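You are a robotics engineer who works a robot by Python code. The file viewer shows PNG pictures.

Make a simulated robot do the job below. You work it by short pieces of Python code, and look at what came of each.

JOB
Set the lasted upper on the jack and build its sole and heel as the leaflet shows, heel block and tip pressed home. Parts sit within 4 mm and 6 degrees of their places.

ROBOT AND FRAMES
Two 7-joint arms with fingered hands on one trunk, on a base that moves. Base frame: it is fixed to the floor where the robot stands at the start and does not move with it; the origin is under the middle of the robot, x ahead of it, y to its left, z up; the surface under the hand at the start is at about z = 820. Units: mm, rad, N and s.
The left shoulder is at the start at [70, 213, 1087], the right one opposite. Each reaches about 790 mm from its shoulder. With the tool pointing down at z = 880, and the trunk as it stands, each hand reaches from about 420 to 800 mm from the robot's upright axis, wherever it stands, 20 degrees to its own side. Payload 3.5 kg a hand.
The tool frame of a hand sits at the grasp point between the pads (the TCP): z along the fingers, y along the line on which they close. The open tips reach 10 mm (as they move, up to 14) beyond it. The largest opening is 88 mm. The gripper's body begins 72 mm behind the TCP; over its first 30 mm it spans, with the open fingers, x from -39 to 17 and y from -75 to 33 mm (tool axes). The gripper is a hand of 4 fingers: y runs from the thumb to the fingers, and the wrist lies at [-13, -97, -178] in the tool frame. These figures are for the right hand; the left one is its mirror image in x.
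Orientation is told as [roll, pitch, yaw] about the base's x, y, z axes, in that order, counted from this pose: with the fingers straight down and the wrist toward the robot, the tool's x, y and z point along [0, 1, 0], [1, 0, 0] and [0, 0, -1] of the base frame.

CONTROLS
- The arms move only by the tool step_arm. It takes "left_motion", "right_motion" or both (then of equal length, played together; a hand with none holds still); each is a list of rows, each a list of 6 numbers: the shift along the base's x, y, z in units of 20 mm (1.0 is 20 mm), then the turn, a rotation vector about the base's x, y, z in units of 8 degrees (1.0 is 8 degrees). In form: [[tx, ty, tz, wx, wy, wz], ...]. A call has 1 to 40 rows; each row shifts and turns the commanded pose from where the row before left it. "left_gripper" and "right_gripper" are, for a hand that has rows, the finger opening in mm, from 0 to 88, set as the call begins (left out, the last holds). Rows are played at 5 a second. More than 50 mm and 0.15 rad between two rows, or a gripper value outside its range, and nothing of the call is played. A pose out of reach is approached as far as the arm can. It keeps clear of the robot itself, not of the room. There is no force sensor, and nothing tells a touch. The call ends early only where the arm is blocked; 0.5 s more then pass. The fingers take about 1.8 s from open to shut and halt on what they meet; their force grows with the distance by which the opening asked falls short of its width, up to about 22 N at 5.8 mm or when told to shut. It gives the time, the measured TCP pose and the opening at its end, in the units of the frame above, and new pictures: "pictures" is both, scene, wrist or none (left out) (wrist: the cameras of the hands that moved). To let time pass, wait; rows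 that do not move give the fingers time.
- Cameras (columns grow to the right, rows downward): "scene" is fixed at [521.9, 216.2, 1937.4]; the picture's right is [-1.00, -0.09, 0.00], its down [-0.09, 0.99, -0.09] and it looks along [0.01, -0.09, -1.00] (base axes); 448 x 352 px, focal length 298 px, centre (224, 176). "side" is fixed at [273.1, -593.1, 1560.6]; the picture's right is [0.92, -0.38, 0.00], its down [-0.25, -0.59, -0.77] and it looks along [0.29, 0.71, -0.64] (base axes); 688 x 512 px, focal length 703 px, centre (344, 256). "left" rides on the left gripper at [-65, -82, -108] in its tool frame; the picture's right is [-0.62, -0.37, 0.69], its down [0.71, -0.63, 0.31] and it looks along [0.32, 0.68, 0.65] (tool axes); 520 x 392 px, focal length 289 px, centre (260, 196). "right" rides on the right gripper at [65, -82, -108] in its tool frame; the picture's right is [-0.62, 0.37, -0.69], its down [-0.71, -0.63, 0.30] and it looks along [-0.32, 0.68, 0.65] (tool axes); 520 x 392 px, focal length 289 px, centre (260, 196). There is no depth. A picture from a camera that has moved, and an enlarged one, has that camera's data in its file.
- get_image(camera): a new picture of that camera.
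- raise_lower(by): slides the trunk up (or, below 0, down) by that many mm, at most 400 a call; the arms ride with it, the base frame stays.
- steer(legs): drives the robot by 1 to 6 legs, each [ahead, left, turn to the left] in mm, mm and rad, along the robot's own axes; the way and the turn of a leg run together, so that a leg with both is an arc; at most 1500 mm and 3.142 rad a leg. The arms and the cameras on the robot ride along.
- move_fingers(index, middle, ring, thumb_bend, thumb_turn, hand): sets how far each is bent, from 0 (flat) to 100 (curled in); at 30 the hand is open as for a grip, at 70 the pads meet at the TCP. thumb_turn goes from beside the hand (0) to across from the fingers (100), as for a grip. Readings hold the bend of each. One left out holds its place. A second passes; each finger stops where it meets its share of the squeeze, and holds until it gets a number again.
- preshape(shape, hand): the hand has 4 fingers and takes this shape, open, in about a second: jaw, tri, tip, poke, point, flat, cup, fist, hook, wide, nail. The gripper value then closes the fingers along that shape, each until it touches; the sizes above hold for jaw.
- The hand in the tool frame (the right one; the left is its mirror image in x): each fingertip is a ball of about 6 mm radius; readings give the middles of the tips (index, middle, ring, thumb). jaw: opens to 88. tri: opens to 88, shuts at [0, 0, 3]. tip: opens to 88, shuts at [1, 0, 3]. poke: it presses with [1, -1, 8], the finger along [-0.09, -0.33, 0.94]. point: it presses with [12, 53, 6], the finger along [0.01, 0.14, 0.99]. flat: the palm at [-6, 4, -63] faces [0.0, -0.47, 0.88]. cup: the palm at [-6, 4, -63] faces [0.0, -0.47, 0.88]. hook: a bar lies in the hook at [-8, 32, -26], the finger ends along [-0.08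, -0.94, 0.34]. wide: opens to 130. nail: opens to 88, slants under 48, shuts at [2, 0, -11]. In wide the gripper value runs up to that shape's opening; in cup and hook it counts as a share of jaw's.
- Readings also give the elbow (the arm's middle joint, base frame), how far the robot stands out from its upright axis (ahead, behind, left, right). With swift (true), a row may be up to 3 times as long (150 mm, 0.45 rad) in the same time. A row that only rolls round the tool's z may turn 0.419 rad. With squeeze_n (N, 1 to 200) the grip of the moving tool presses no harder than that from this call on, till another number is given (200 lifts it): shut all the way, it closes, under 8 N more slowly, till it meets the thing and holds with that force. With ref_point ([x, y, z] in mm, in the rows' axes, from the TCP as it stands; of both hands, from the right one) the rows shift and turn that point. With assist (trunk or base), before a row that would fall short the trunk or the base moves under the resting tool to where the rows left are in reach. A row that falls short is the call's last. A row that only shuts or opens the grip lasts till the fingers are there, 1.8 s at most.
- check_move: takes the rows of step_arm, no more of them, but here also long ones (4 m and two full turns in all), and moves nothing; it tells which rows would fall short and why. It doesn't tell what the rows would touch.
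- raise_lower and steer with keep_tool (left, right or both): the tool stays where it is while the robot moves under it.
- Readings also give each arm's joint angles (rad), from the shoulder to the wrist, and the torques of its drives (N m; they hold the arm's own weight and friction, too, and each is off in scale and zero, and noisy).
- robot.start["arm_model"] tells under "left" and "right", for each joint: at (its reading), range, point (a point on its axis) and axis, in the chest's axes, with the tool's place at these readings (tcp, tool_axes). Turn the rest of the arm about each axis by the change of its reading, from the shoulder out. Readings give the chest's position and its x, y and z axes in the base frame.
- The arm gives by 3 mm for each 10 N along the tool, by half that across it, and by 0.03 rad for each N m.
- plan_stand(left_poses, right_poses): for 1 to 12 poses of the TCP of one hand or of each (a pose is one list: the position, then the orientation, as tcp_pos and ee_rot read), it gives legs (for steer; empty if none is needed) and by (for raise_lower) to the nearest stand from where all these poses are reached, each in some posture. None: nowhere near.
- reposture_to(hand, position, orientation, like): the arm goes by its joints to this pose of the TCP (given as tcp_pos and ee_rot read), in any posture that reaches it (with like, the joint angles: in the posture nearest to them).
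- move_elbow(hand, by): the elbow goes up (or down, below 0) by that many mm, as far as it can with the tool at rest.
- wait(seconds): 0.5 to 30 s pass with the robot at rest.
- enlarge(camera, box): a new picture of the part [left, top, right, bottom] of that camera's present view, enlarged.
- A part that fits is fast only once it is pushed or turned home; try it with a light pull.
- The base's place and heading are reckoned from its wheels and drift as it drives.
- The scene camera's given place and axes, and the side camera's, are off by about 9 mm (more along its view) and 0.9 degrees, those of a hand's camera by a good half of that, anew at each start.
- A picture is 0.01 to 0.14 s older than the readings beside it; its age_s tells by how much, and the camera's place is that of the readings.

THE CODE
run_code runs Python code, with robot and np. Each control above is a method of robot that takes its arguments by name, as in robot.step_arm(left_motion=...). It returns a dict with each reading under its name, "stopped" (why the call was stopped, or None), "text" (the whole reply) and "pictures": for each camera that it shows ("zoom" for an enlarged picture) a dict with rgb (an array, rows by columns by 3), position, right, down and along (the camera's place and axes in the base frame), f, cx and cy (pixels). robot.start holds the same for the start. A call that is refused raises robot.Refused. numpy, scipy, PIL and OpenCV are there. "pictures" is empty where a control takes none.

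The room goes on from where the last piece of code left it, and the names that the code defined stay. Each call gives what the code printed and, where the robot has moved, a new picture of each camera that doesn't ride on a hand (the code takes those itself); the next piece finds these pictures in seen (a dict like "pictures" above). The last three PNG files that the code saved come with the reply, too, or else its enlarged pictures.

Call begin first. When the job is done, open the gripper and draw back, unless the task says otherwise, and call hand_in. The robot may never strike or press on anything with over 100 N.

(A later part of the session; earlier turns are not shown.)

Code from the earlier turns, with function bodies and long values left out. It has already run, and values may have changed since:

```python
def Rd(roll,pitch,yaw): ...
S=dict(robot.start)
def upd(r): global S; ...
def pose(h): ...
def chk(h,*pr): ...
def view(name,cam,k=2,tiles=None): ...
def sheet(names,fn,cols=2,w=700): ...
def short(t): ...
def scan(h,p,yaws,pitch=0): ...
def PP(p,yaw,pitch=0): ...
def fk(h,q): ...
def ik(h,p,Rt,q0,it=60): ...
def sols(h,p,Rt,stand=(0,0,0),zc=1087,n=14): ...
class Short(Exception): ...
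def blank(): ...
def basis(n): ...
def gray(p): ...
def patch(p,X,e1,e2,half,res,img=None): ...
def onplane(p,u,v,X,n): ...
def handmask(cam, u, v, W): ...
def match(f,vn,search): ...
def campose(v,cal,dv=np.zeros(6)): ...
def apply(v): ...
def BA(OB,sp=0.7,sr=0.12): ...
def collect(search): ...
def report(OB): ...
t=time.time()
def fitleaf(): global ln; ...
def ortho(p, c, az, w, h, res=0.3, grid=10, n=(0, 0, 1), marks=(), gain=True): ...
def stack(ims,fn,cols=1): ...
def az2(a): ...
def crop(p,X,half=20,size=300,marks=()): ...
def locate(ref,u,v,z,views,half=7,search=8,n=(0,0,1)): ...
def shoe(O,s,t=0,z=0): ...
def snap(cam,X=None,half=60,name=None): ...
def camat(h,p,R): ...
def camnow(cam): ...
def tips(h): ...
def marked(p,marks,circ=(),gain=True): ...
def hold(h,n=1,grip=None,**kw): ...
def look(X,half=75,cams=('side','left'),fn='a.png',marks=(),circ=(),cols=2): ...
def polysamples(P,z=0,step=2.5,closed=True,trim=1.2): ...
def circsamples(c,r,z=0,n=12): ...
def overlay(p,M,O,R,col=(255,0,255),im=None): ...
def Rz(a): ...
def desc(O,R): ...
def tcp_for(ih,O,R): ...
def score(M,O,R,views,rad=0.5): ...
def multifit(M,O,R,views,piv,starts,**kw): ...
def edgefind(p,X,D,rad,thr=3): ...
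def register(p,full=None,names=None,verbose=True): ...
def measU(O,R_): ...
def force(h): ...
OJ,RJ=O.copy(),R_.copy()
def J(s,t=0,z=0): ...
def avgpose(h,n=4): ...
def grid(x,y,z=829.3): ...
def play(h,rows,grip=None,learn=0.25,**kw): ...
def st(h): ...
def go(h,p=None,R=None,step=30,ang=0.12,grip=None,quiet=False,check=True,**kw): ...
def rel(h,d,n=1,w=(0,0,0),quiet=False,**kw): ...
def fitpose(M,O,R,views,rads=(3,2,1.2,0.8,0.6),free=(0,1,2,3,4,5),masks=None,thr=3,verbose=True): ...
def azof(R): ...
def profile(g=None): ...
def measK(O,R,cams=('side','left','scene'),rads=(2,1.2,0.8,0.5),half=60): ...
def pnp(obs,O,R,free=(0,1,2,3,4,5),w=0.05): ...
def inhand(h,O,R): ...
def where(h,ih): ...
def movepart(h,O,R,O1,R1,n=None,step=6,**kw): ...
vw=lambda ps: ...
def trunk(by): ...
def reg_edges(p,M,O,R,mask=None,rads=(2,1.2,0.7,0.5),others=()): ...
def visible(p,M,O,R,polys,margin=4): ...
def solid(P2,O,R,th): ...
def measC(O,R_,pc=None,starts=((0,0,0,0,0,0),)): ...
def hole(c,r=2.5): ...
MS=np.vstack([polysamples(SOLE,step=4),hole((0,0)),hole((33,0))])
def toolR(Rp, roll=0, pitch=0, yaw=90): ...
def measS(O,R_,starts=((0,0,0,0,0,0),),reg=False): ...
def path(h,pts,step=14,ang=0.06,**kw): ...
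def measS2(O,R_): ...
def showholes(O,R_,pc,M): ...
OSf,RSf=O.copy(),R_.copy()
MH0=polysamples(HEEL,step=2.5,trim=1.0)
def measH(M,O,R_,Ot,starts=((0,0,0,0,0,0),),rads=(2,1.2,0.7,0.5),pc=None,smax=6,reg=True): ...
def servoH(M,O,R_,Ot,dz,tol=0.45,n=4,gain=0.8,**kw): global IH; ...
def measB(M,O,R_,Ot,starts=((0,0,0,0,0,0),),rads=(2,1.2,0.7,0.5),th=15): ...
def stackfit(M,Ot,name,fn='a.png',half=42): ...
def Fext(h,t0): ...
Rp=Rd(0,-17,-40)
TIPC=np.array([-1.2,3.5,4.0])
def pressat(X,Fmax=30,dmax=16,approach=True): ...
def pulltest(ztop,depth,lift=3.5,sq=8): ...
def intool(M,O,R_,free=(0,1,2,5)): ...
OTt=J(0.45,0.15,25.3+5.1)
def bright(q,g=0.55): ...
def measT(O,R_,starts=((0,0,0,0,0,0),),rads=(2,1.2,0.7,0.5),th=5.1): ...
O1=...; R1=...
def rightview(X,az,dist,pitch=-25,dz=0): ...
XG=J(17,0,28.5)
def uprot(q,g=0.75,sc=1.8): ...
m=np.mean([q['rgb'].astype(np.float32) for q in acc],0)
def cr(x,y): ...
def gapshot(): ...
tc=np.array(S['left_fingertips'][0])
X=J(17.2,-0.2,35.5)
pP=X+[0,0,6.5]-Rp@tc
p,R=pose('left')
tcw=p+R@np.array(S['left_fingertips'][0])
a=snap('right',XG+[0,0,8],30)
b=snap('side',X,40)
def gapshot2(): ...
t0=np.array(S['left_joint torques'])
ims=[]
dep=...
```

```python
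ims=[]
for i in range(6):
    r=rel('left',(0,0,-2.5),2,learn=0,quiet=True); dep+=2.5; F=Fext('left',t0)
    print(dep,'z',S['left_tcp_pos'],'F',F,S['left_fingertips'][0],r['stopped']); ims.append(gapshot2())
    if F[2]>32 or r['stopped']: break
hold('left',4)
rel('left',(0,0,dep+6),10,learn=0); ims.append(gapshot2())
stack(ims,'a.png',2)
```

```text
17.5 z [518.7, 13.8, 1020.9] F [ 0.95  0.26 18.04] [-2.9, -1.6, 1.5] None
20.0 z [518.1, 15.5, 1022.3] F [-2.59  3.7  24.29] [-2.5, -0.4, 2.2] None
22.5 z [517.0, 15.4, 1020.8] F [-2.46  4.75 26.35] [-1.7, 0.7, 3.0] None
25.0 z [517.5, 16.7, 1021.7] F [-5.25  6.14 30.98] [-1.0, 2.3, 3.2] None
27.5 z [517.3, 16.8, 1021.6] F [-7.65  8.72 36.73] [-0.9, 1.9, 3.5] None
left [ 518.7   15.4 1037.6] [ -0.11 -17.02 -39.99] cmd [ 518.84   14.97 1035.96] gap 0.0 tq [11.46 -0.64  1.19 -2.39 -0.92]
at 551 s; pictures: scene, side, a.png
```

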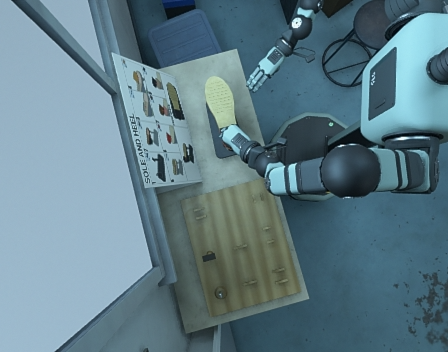

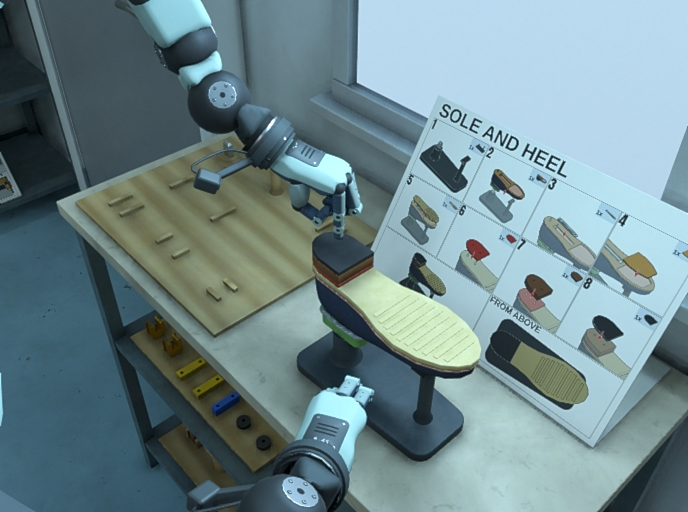

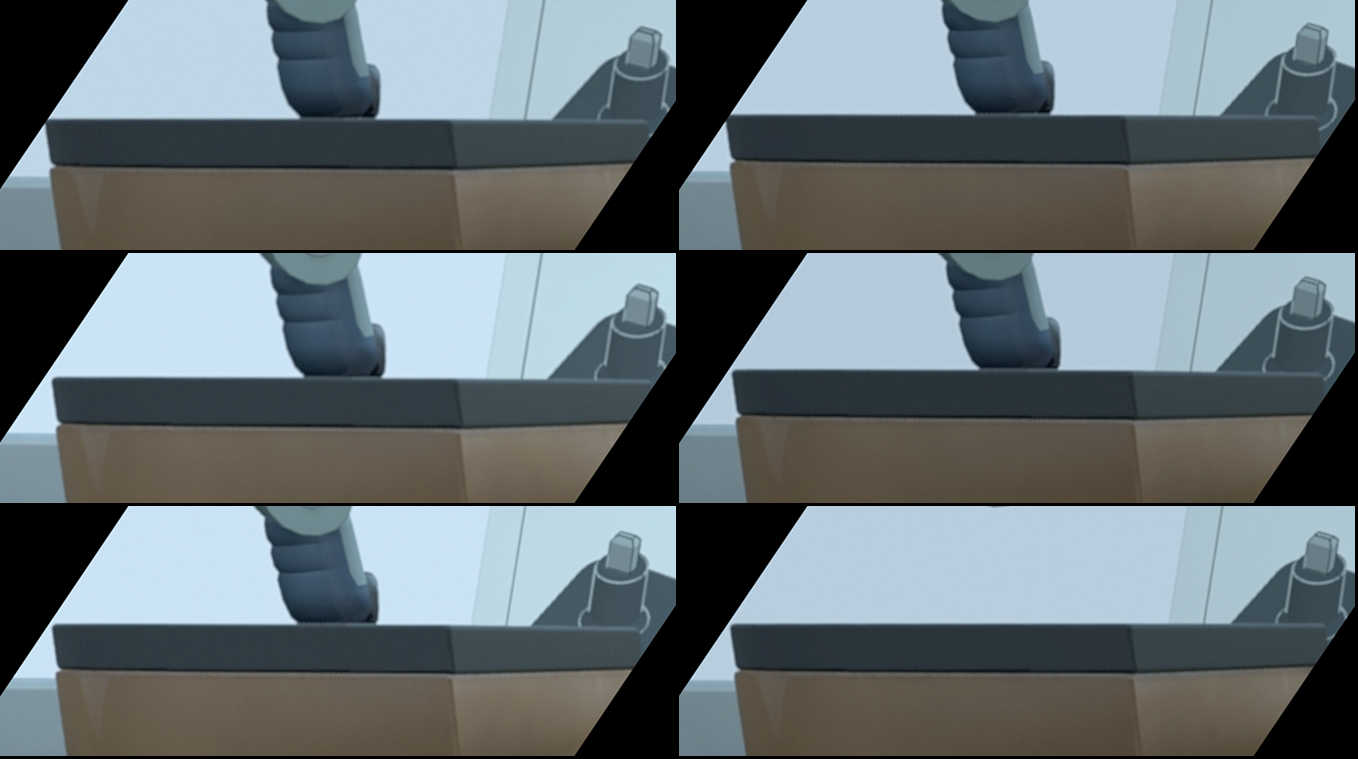

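```python
rel('left',(0,0,45),3,learn=0)
upd(robot.preshape(shape='tri',hand='left'))
Rg=Rd(0,-0.7,-70.3); pg=J(15.2,-0.2,30.4-1.5+3.7)
go('left',pg+[0,0,40],Rg,grip=86,step=15)
O,R_,pc=stackfit(MH0,OTt,'tip',fn='b.png')
go('left',pg+[0,0,12],Rg,step=10,quiet=True); go('left',pg,Rg,step=4)
def wide():
    a=snap('right',XG-[0,0,8],60); return uprot(a,0.7,1.6)
stack([wide()],'a.png')
```

```text
left [ 519.2   15.8 1084.5] [ -0.06 -16.96 -39.82] cmd [ 518.84   14.97 1080.96] gap 0.0 tq [10.88 -0.62  0.82 -2.86 -0.84]
left [ 518.5   14.4 1056.5] [  0.17  -0.63 -70.59] cmd [ 517.87   14.38 1055.21] gap 80.4 tq [13.56 -0.29  0.5  -3.15 -0.73]
fit n [82, 34] of 88 med 0.14 inl 0.78 dx [-0.09 -1.07  1.26 -0.19  0.34 -0.12]
tip O [ 512.96   27.33 1013.84] roll,pitch,az [ -0.41   0.   -70.42] h1 [ 1.42 -0.25 31.64] h2 [34.42 -0.32 31.68]
left [ 517.4   14.  1014.6] [  0.29  -0.74 -70.47] cmd [ 517.59   14.28 1014.74] gap 80.4 tq [13.38  0.41  0.51 -3.37 -0.75]
at 557 s; pictures: scene, side, b.png, a.png
```

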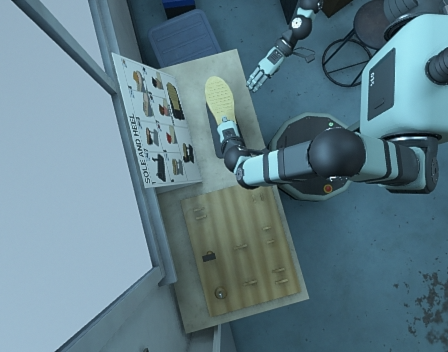

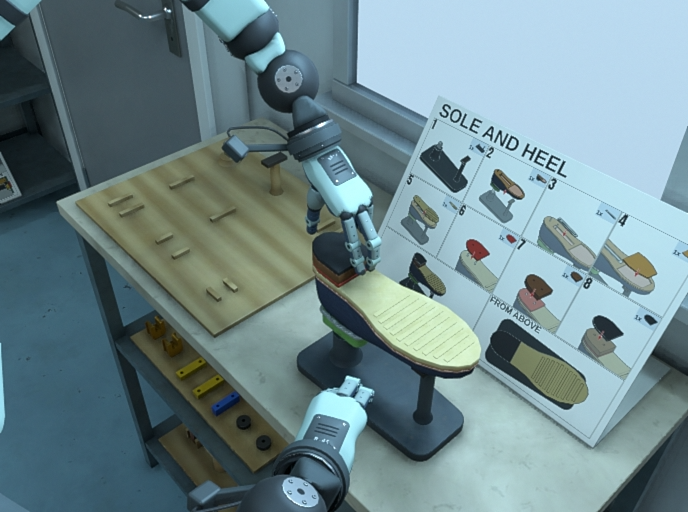

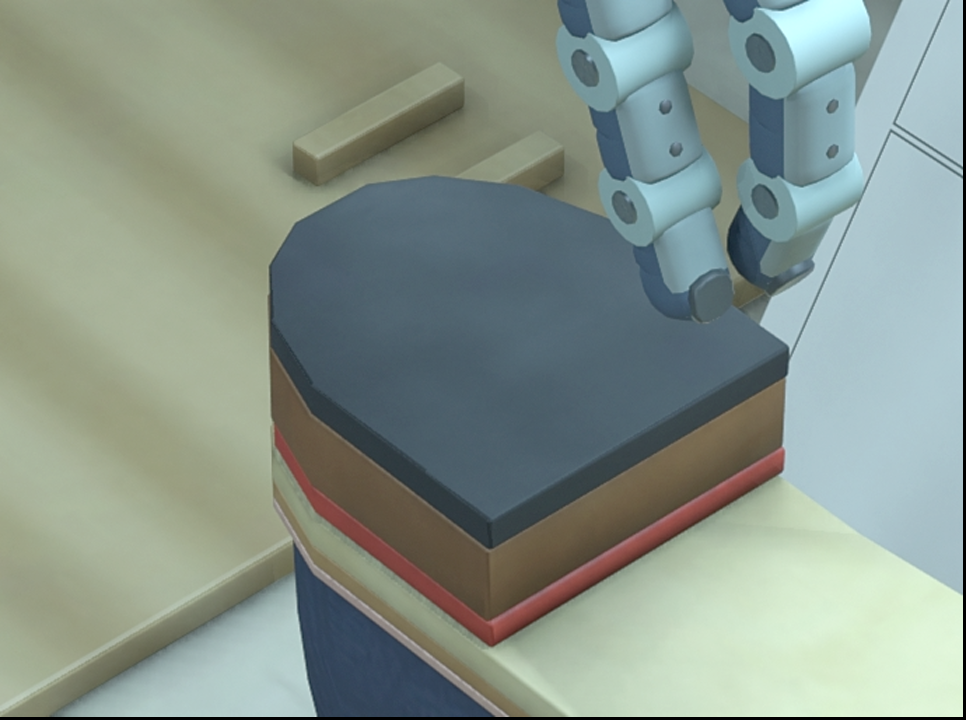

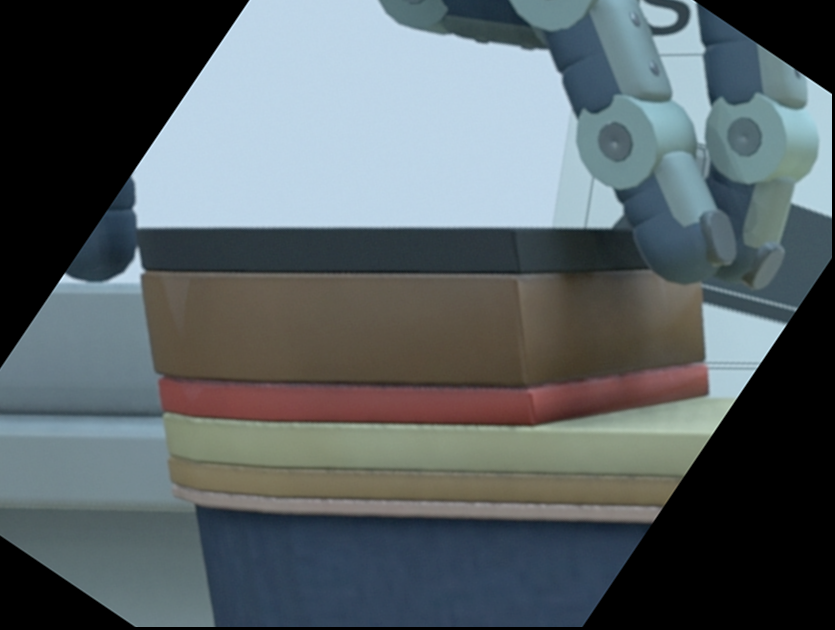

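```python
hold('left',2,74); hold('left',4,0,squeeze_n=8); st('left'); t0=np.array(S['left_joint torques'])
ims=[wide()]
rel('left',(0,0,3),4,learn=0); print('F',Fext('left',t0)); ims.append(wide())
rel('left',(0,0,-3),4,learn=0); print('F',Fext('left',t0))
hold('left',3,76); hold('left',5,88,squeeze_n=200); st('left'); ims.append(wide())
stack([i[150:560] for i in ims],'a.png',2)
```

```text
left [ 518.4   14.2 1017.3] [  0.29  -0.69 -70.47] cmd [ 517.59   14.28 1014.74] gap 71.9 tq [13.71 -0.15  0.52 -3.04 -0.68]
left [ 518.    13.8 1017.5] [  0.17  -0.57 -70.47] cmd [ 517.59   14.28 1017.74] gap 72.6 tq [15.17 -0.33  1.27 -3.71 -1.24]
F [-0.52  1.29 -3.02]
left [ 517.4   14.9 1016.9] [  0.34  -0.86 -70.53] cmd [ 517.59   14.28 1014.74] gap 72.5 tq [13.35  0.18  0.58 -3.63 -0.93]
F [-1.55  0.59  1.15]
left [ 517.5   14.9 1016.5] [  0.29  -0.63 -70.53] cmd [ 517.59   14.28 1014.74] gap 81.6 tq [13.67 -0.1   0.54 -3.1  -0.76]
at 569 s; pictures: scene, side, a.png
```

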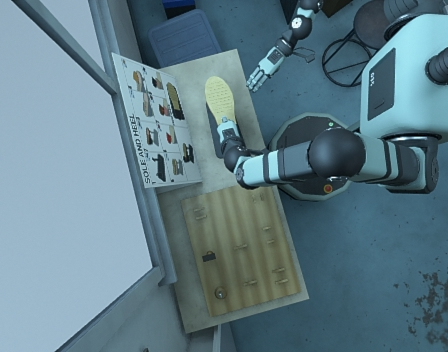

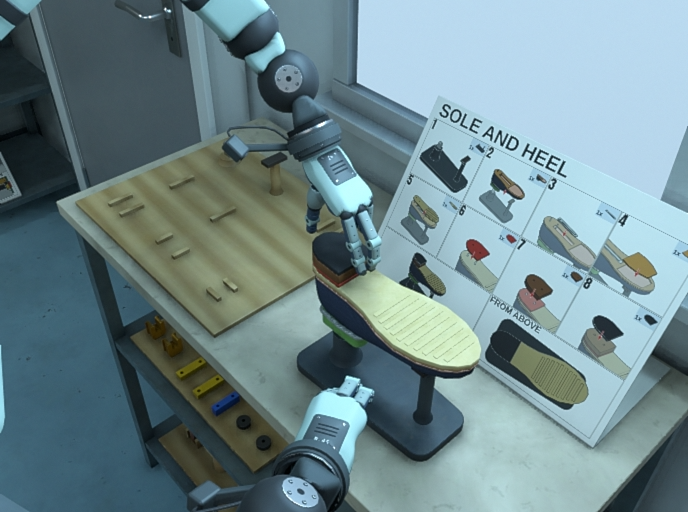

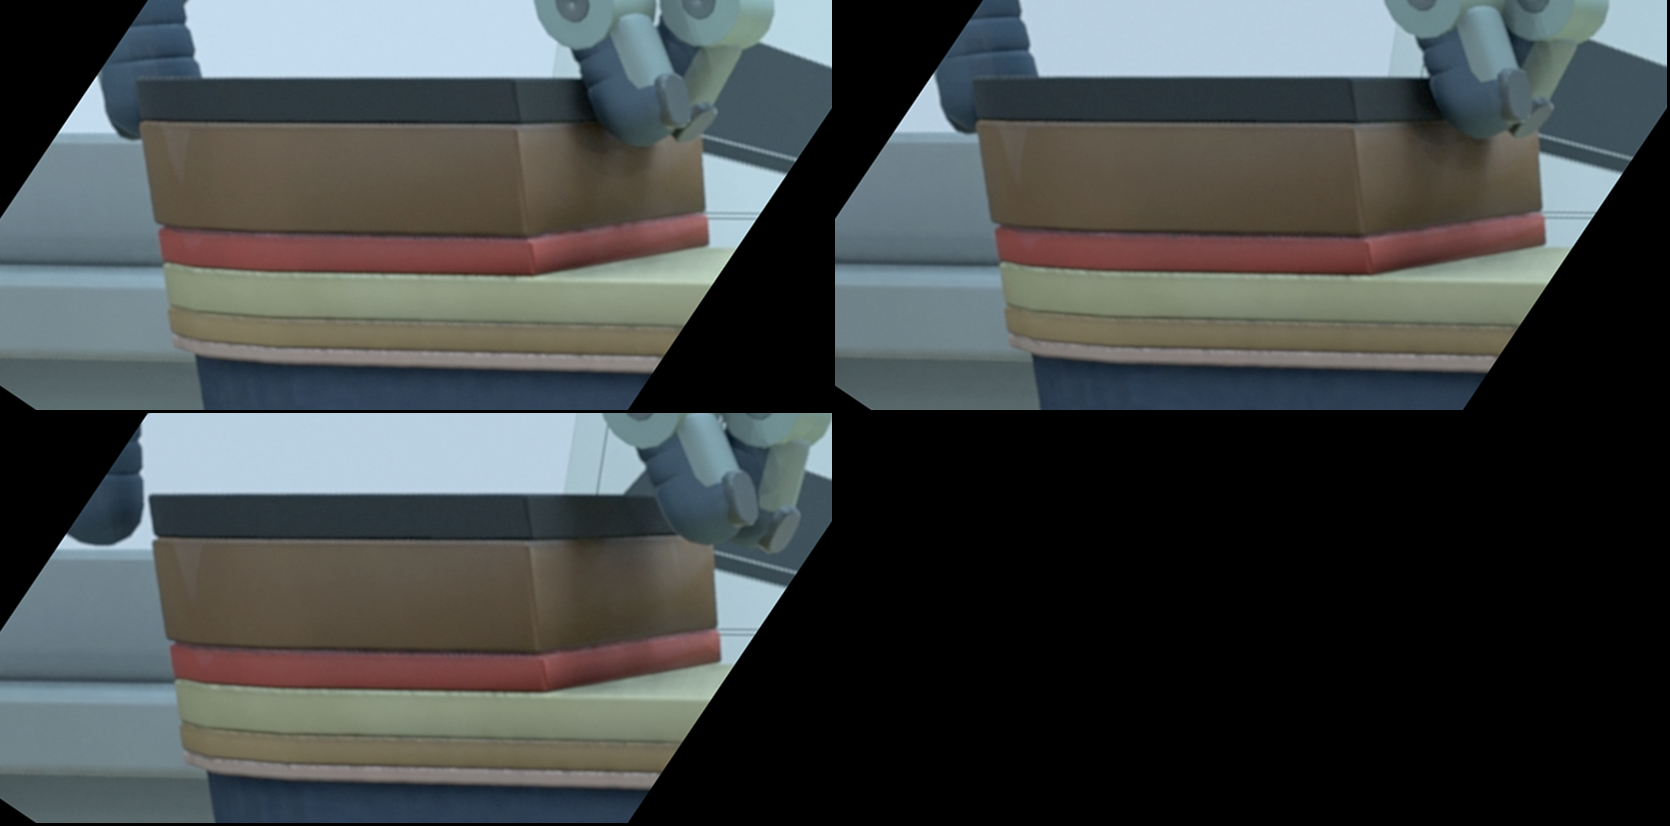

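```python
rel('left',(0,0,30),5,learn=0); rel('left',(0,0,70),4,learn=0)
upd(robot.preshape(shape='jaw',hand='left'))
go('left',np.array([430,260,1130.]),Rd(0,-10,-20),step=25,grip=88)
XS=J(110,0,-15)
pr4,Rr4=rightview(XS,32,400,dz=20); print(pr4)
go('right',pr4,Rr4,step=15)
a=snap('right',XS,170); b=snap('side',J(100,0,-30),170); c=snap('scene',J(100,0,0),170)
stack([uprot(a,0.75,3)],'a.png')
stack([marked(bright(b),[]),marked(c,[])],'b.png',2)
```

```text
left [ 517.6   14.7 1045.5] [  0.29  -0.63 -70.53] cmd [ 517.59   14.28 1044.74] gap 81.6 tq [13.21  0.36  0.5  -3.7  -0.74]
left [ 518.5   14.1 1116.6] [  0.29  -0.63 -70.42] cmd [ 517.59   14.28 1114.74] gap 81.6 tq [12.57  0.3   0.44 -3.74 -0.73]
left [ 429.8  261.  1130.4] [  0.   -10.08 -19.94] cmd [ 429.95  260.25 1130.1 ] gap 81.6 tq [ 6.81 -5.77  0.03 -3.23 -0.78]
[ 347.37 -277.51  922.83]
right [ 346.1 -278.4  924.5] [  0.11 -24.98  32.03] cmd [ 347.06 -277.73  923.25] gap 87.9 tq [ 6.4   1.17  1.7   5.21 -0.78]
at 583 s; pictures: scene, side, a.png, b.png
```

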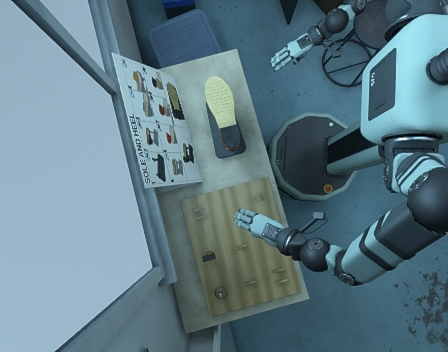

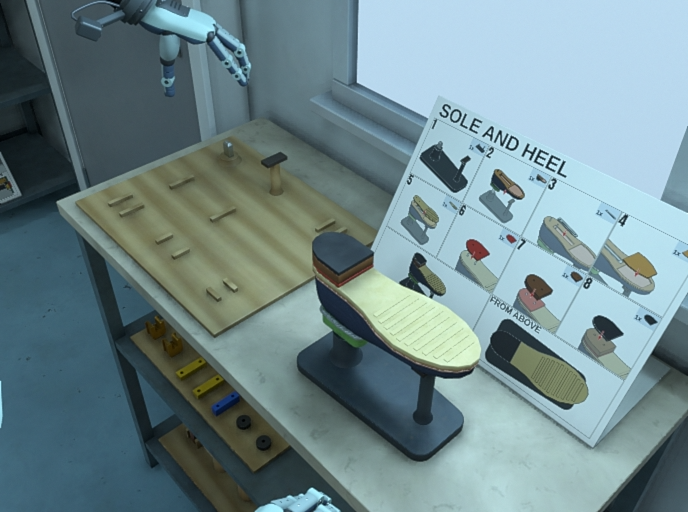

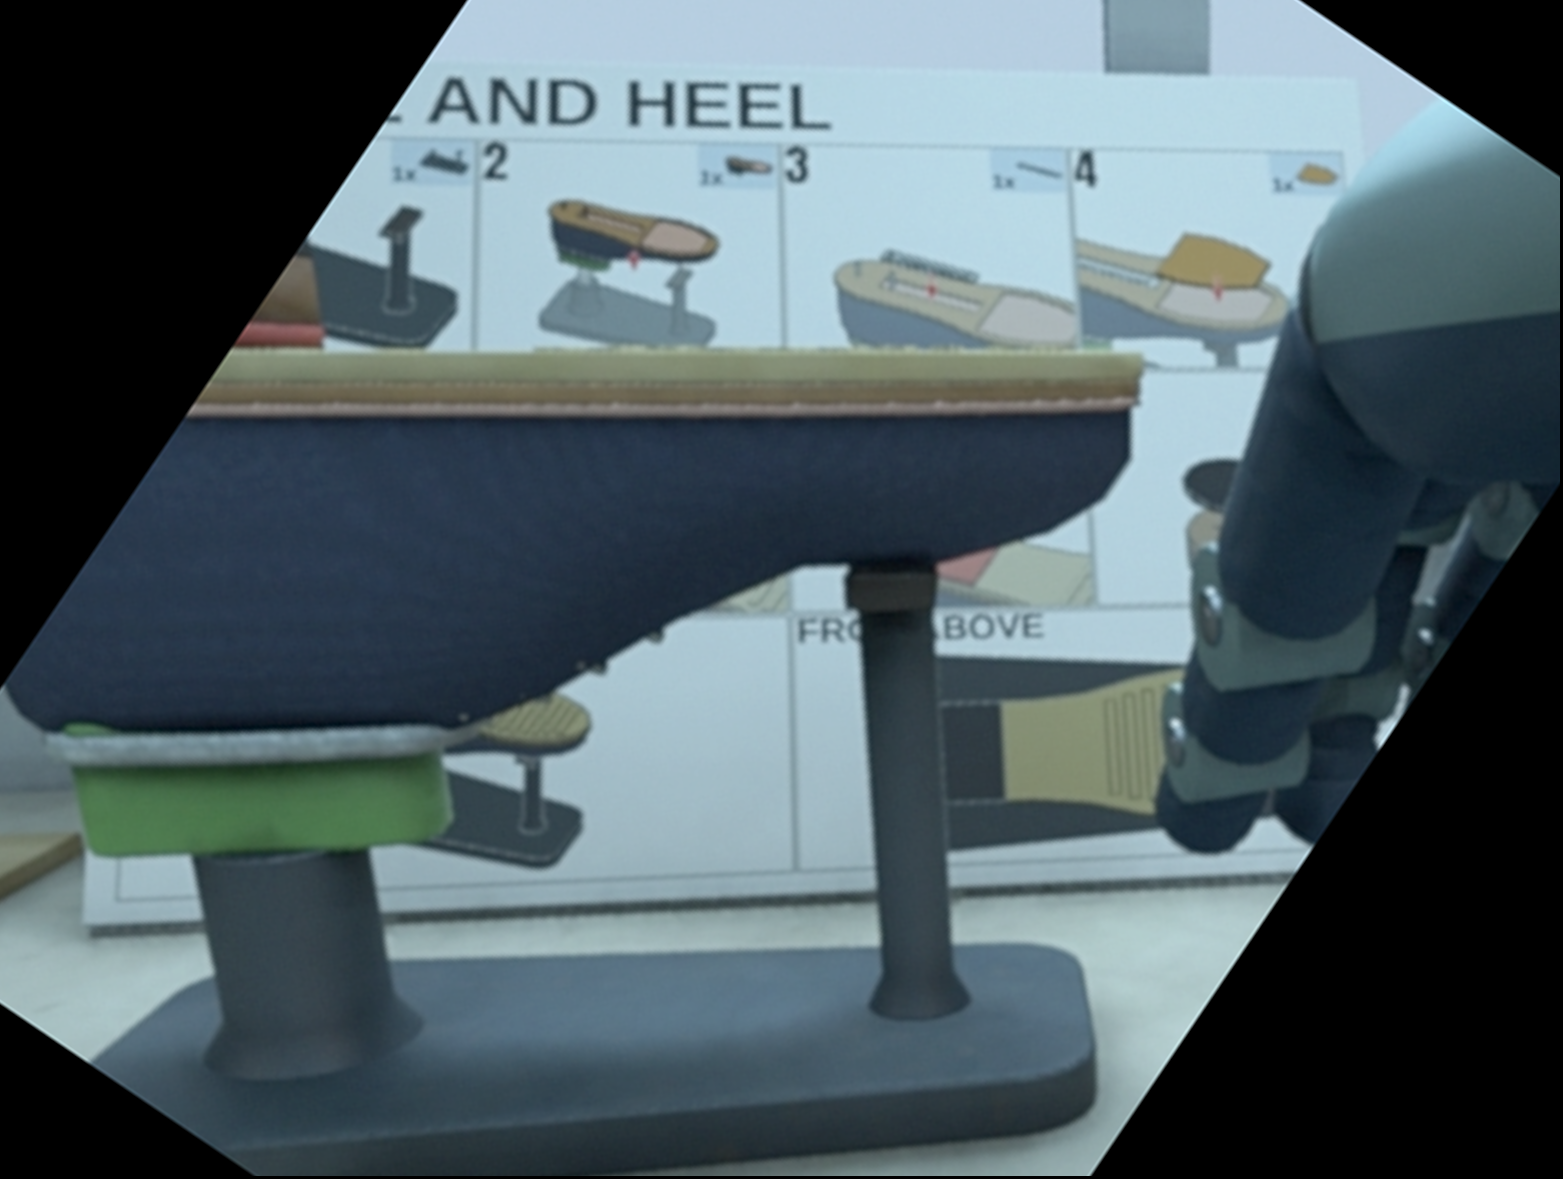

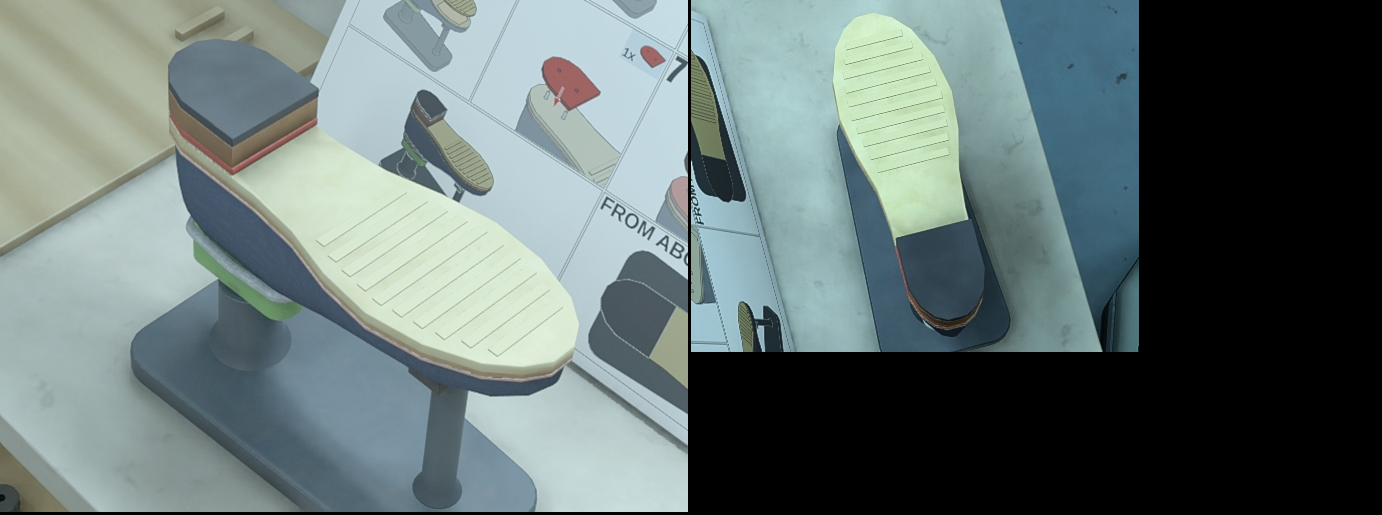

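```python
path('right',[((350,-400,1020),Rd(0,-25,20)),((385,-484,1160),Rd(0,-22,0))],step=20,ang=0.08)
upd(robot.wait(seconds=3))
pc=[snap('side',J(100,0,0),150),snap('scene',J(100,0,0),170)]
m=MS[:,0]>60
O1,R1=fitpose(MS[m],OSf,RSf,pc,rads=(2,1.2,0.7,0.5)); print('outsole',desc(O1,R1),RJ.T@(O1-OJ),RJ.T@(O1+R1@[200,0,0]-OJ))
O,R_,pc2=stackfit(MH0,OTt+[0,0,1],'tip',fn='b.png',half=55)
t=snap('side',J(190,0,0),60)
stack([marked(bright(t),[])],'a.png')
st('left'); st('right')
```

```text
Traceback (most recent call last):
  File "code139", line 1, in <module>
    path('right',[((350,-400,1020),Rd(0,-25,20)),((385,-484,1160),Rd(0,-22,0))],step=20,ang=0.08)
    ~~~~^^^^^^^^^^^^^^^^^^^^^^^^^^^^^^^^^^^^^^^^^^^^^^^^^^^^^^^^^^^^^^^^^^^^^^^^^^^^^^^^^^^^^^^^^
  File "code88", line 14, in path
    if 'every row' not in t.split('\n')[0]: raise Short(short(t))
                                            ^^^^^^^^^^^^^^^^^^^^^
Short: right hand would fall short: row 3, 4, 5, 6, 7, 8, 9, 11, 12, 13, 14, 15, 16, 17, 18, 19, 21 (row 3: joint 4 at its end (1 is at the shoulder); short by 13.0 mm and 0.017 rad; the last pose is in reach with the trunk moved by -50.0 mm)
at 586 s; pictures: scene, side
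```

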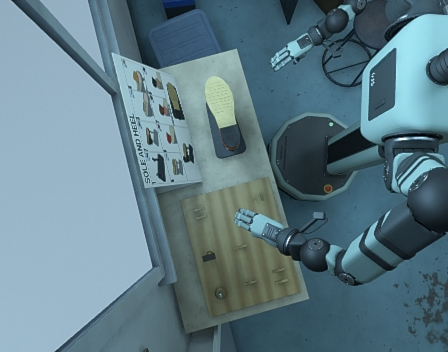

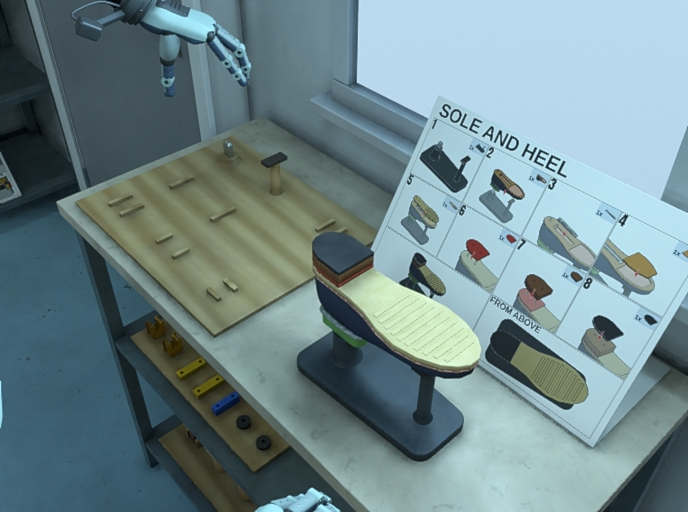

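```python
try:
    path('right',[((385,-360,940),Rd(0,-25,30)),((420,-440,1050),Rd(0,-22,15))],step=20,ang=0.08)
except Short as e: print(e)
upd(robot.wait(seconds=3))
pc=[snap('side',J(100,0,0),150),snap('scene',J(100,0,0),170)]
m=MS[:,0]>60
O1,R1=fitpose(MS[m],OSf,RSf,pc,rads=(2,1.2,0.7,0.5)); print('outsole',desc(O1,R1),RJ.T@(O1-OJ),RJ.T@(O1+R1@[200,0,0]-OJ))
O,R_,pc2=stackfit(MH0,OTt+[0,0,1],'tip',fn='b.png',half=55)
t=snap('side',J(190,0,0),60)
stack([marked(bright(t),[])],'a.png')
st('left'); st('right')
```

```text
right [ 420.7 -439.9 1049.3] [  0.23 -22.4   14.84] cmd [ 420.18 -439.98 1049.83] gap 87.9 tq [ 2.5  -1.8   5.62  0.62 -1.2 ]
fit n [93, 93] of 93 med 0.08 inl 0.92 dx [-0.32 -0.07 -0.02  0.1  -0.12 -0.06]
outsole O [512.69  27.74 988.66] roll,pitch,az [  0.04   0.28 -70.37] [ 0.98 -0.36  6.46] [200.97  -0.59   5.73]
fit n [88, 88] of 88 med 0.07 inl 0.83 dx [ 0.11 -0.93  0.01 -0.    0.52 -0.21]
tip O [ 513.19   27.48 1013.67] roll,pitch,az [ -0.51   0.24 -70.52] h1 [ 1.36  0.01 31.47] h2 [34.36 -0.12 31.37]
left [ 431.1  259.9 1131.3] [  0.11  -9.97 -19.94] cmd [ 429.95  260.25 1130.1 ] gap 81.6 tq [ 7.19 -5.34 -0.23 -3.14 -0.86]
right [ 420.6 -439.9 1049.2] [  0.23 -22.4   14.84] cmd [ 420.18 -439.98 1049.83] gap 87.9 tq [ 2.04 -1.88  5.45  0.96 -1.27]
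at 598 s; pictures: scene, side, b.png, a.png
```

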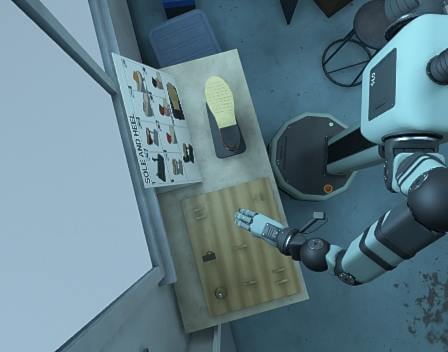

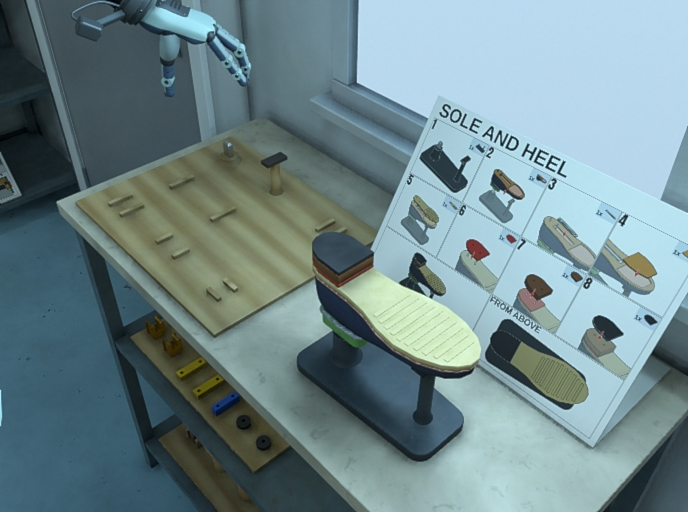

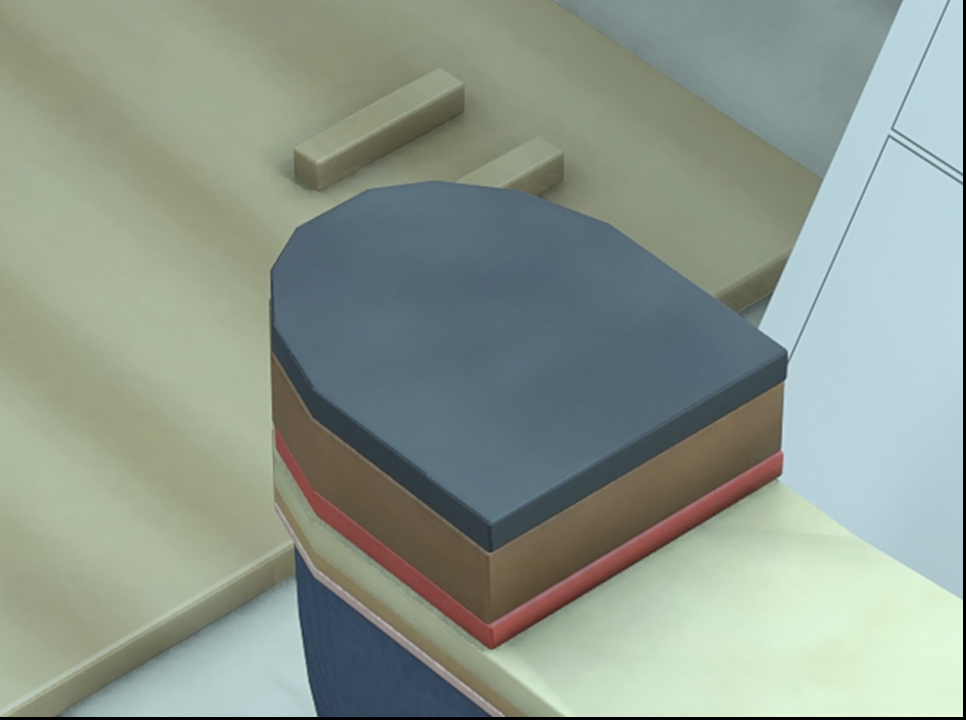

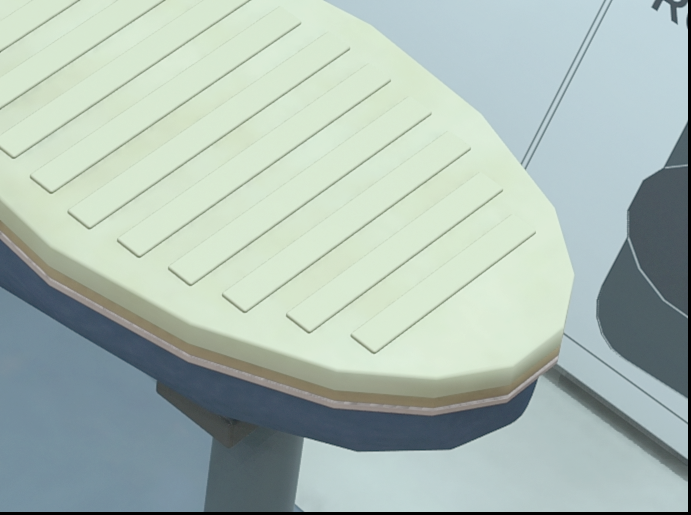

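Request:
hand_in()

```text
Handed in.
```

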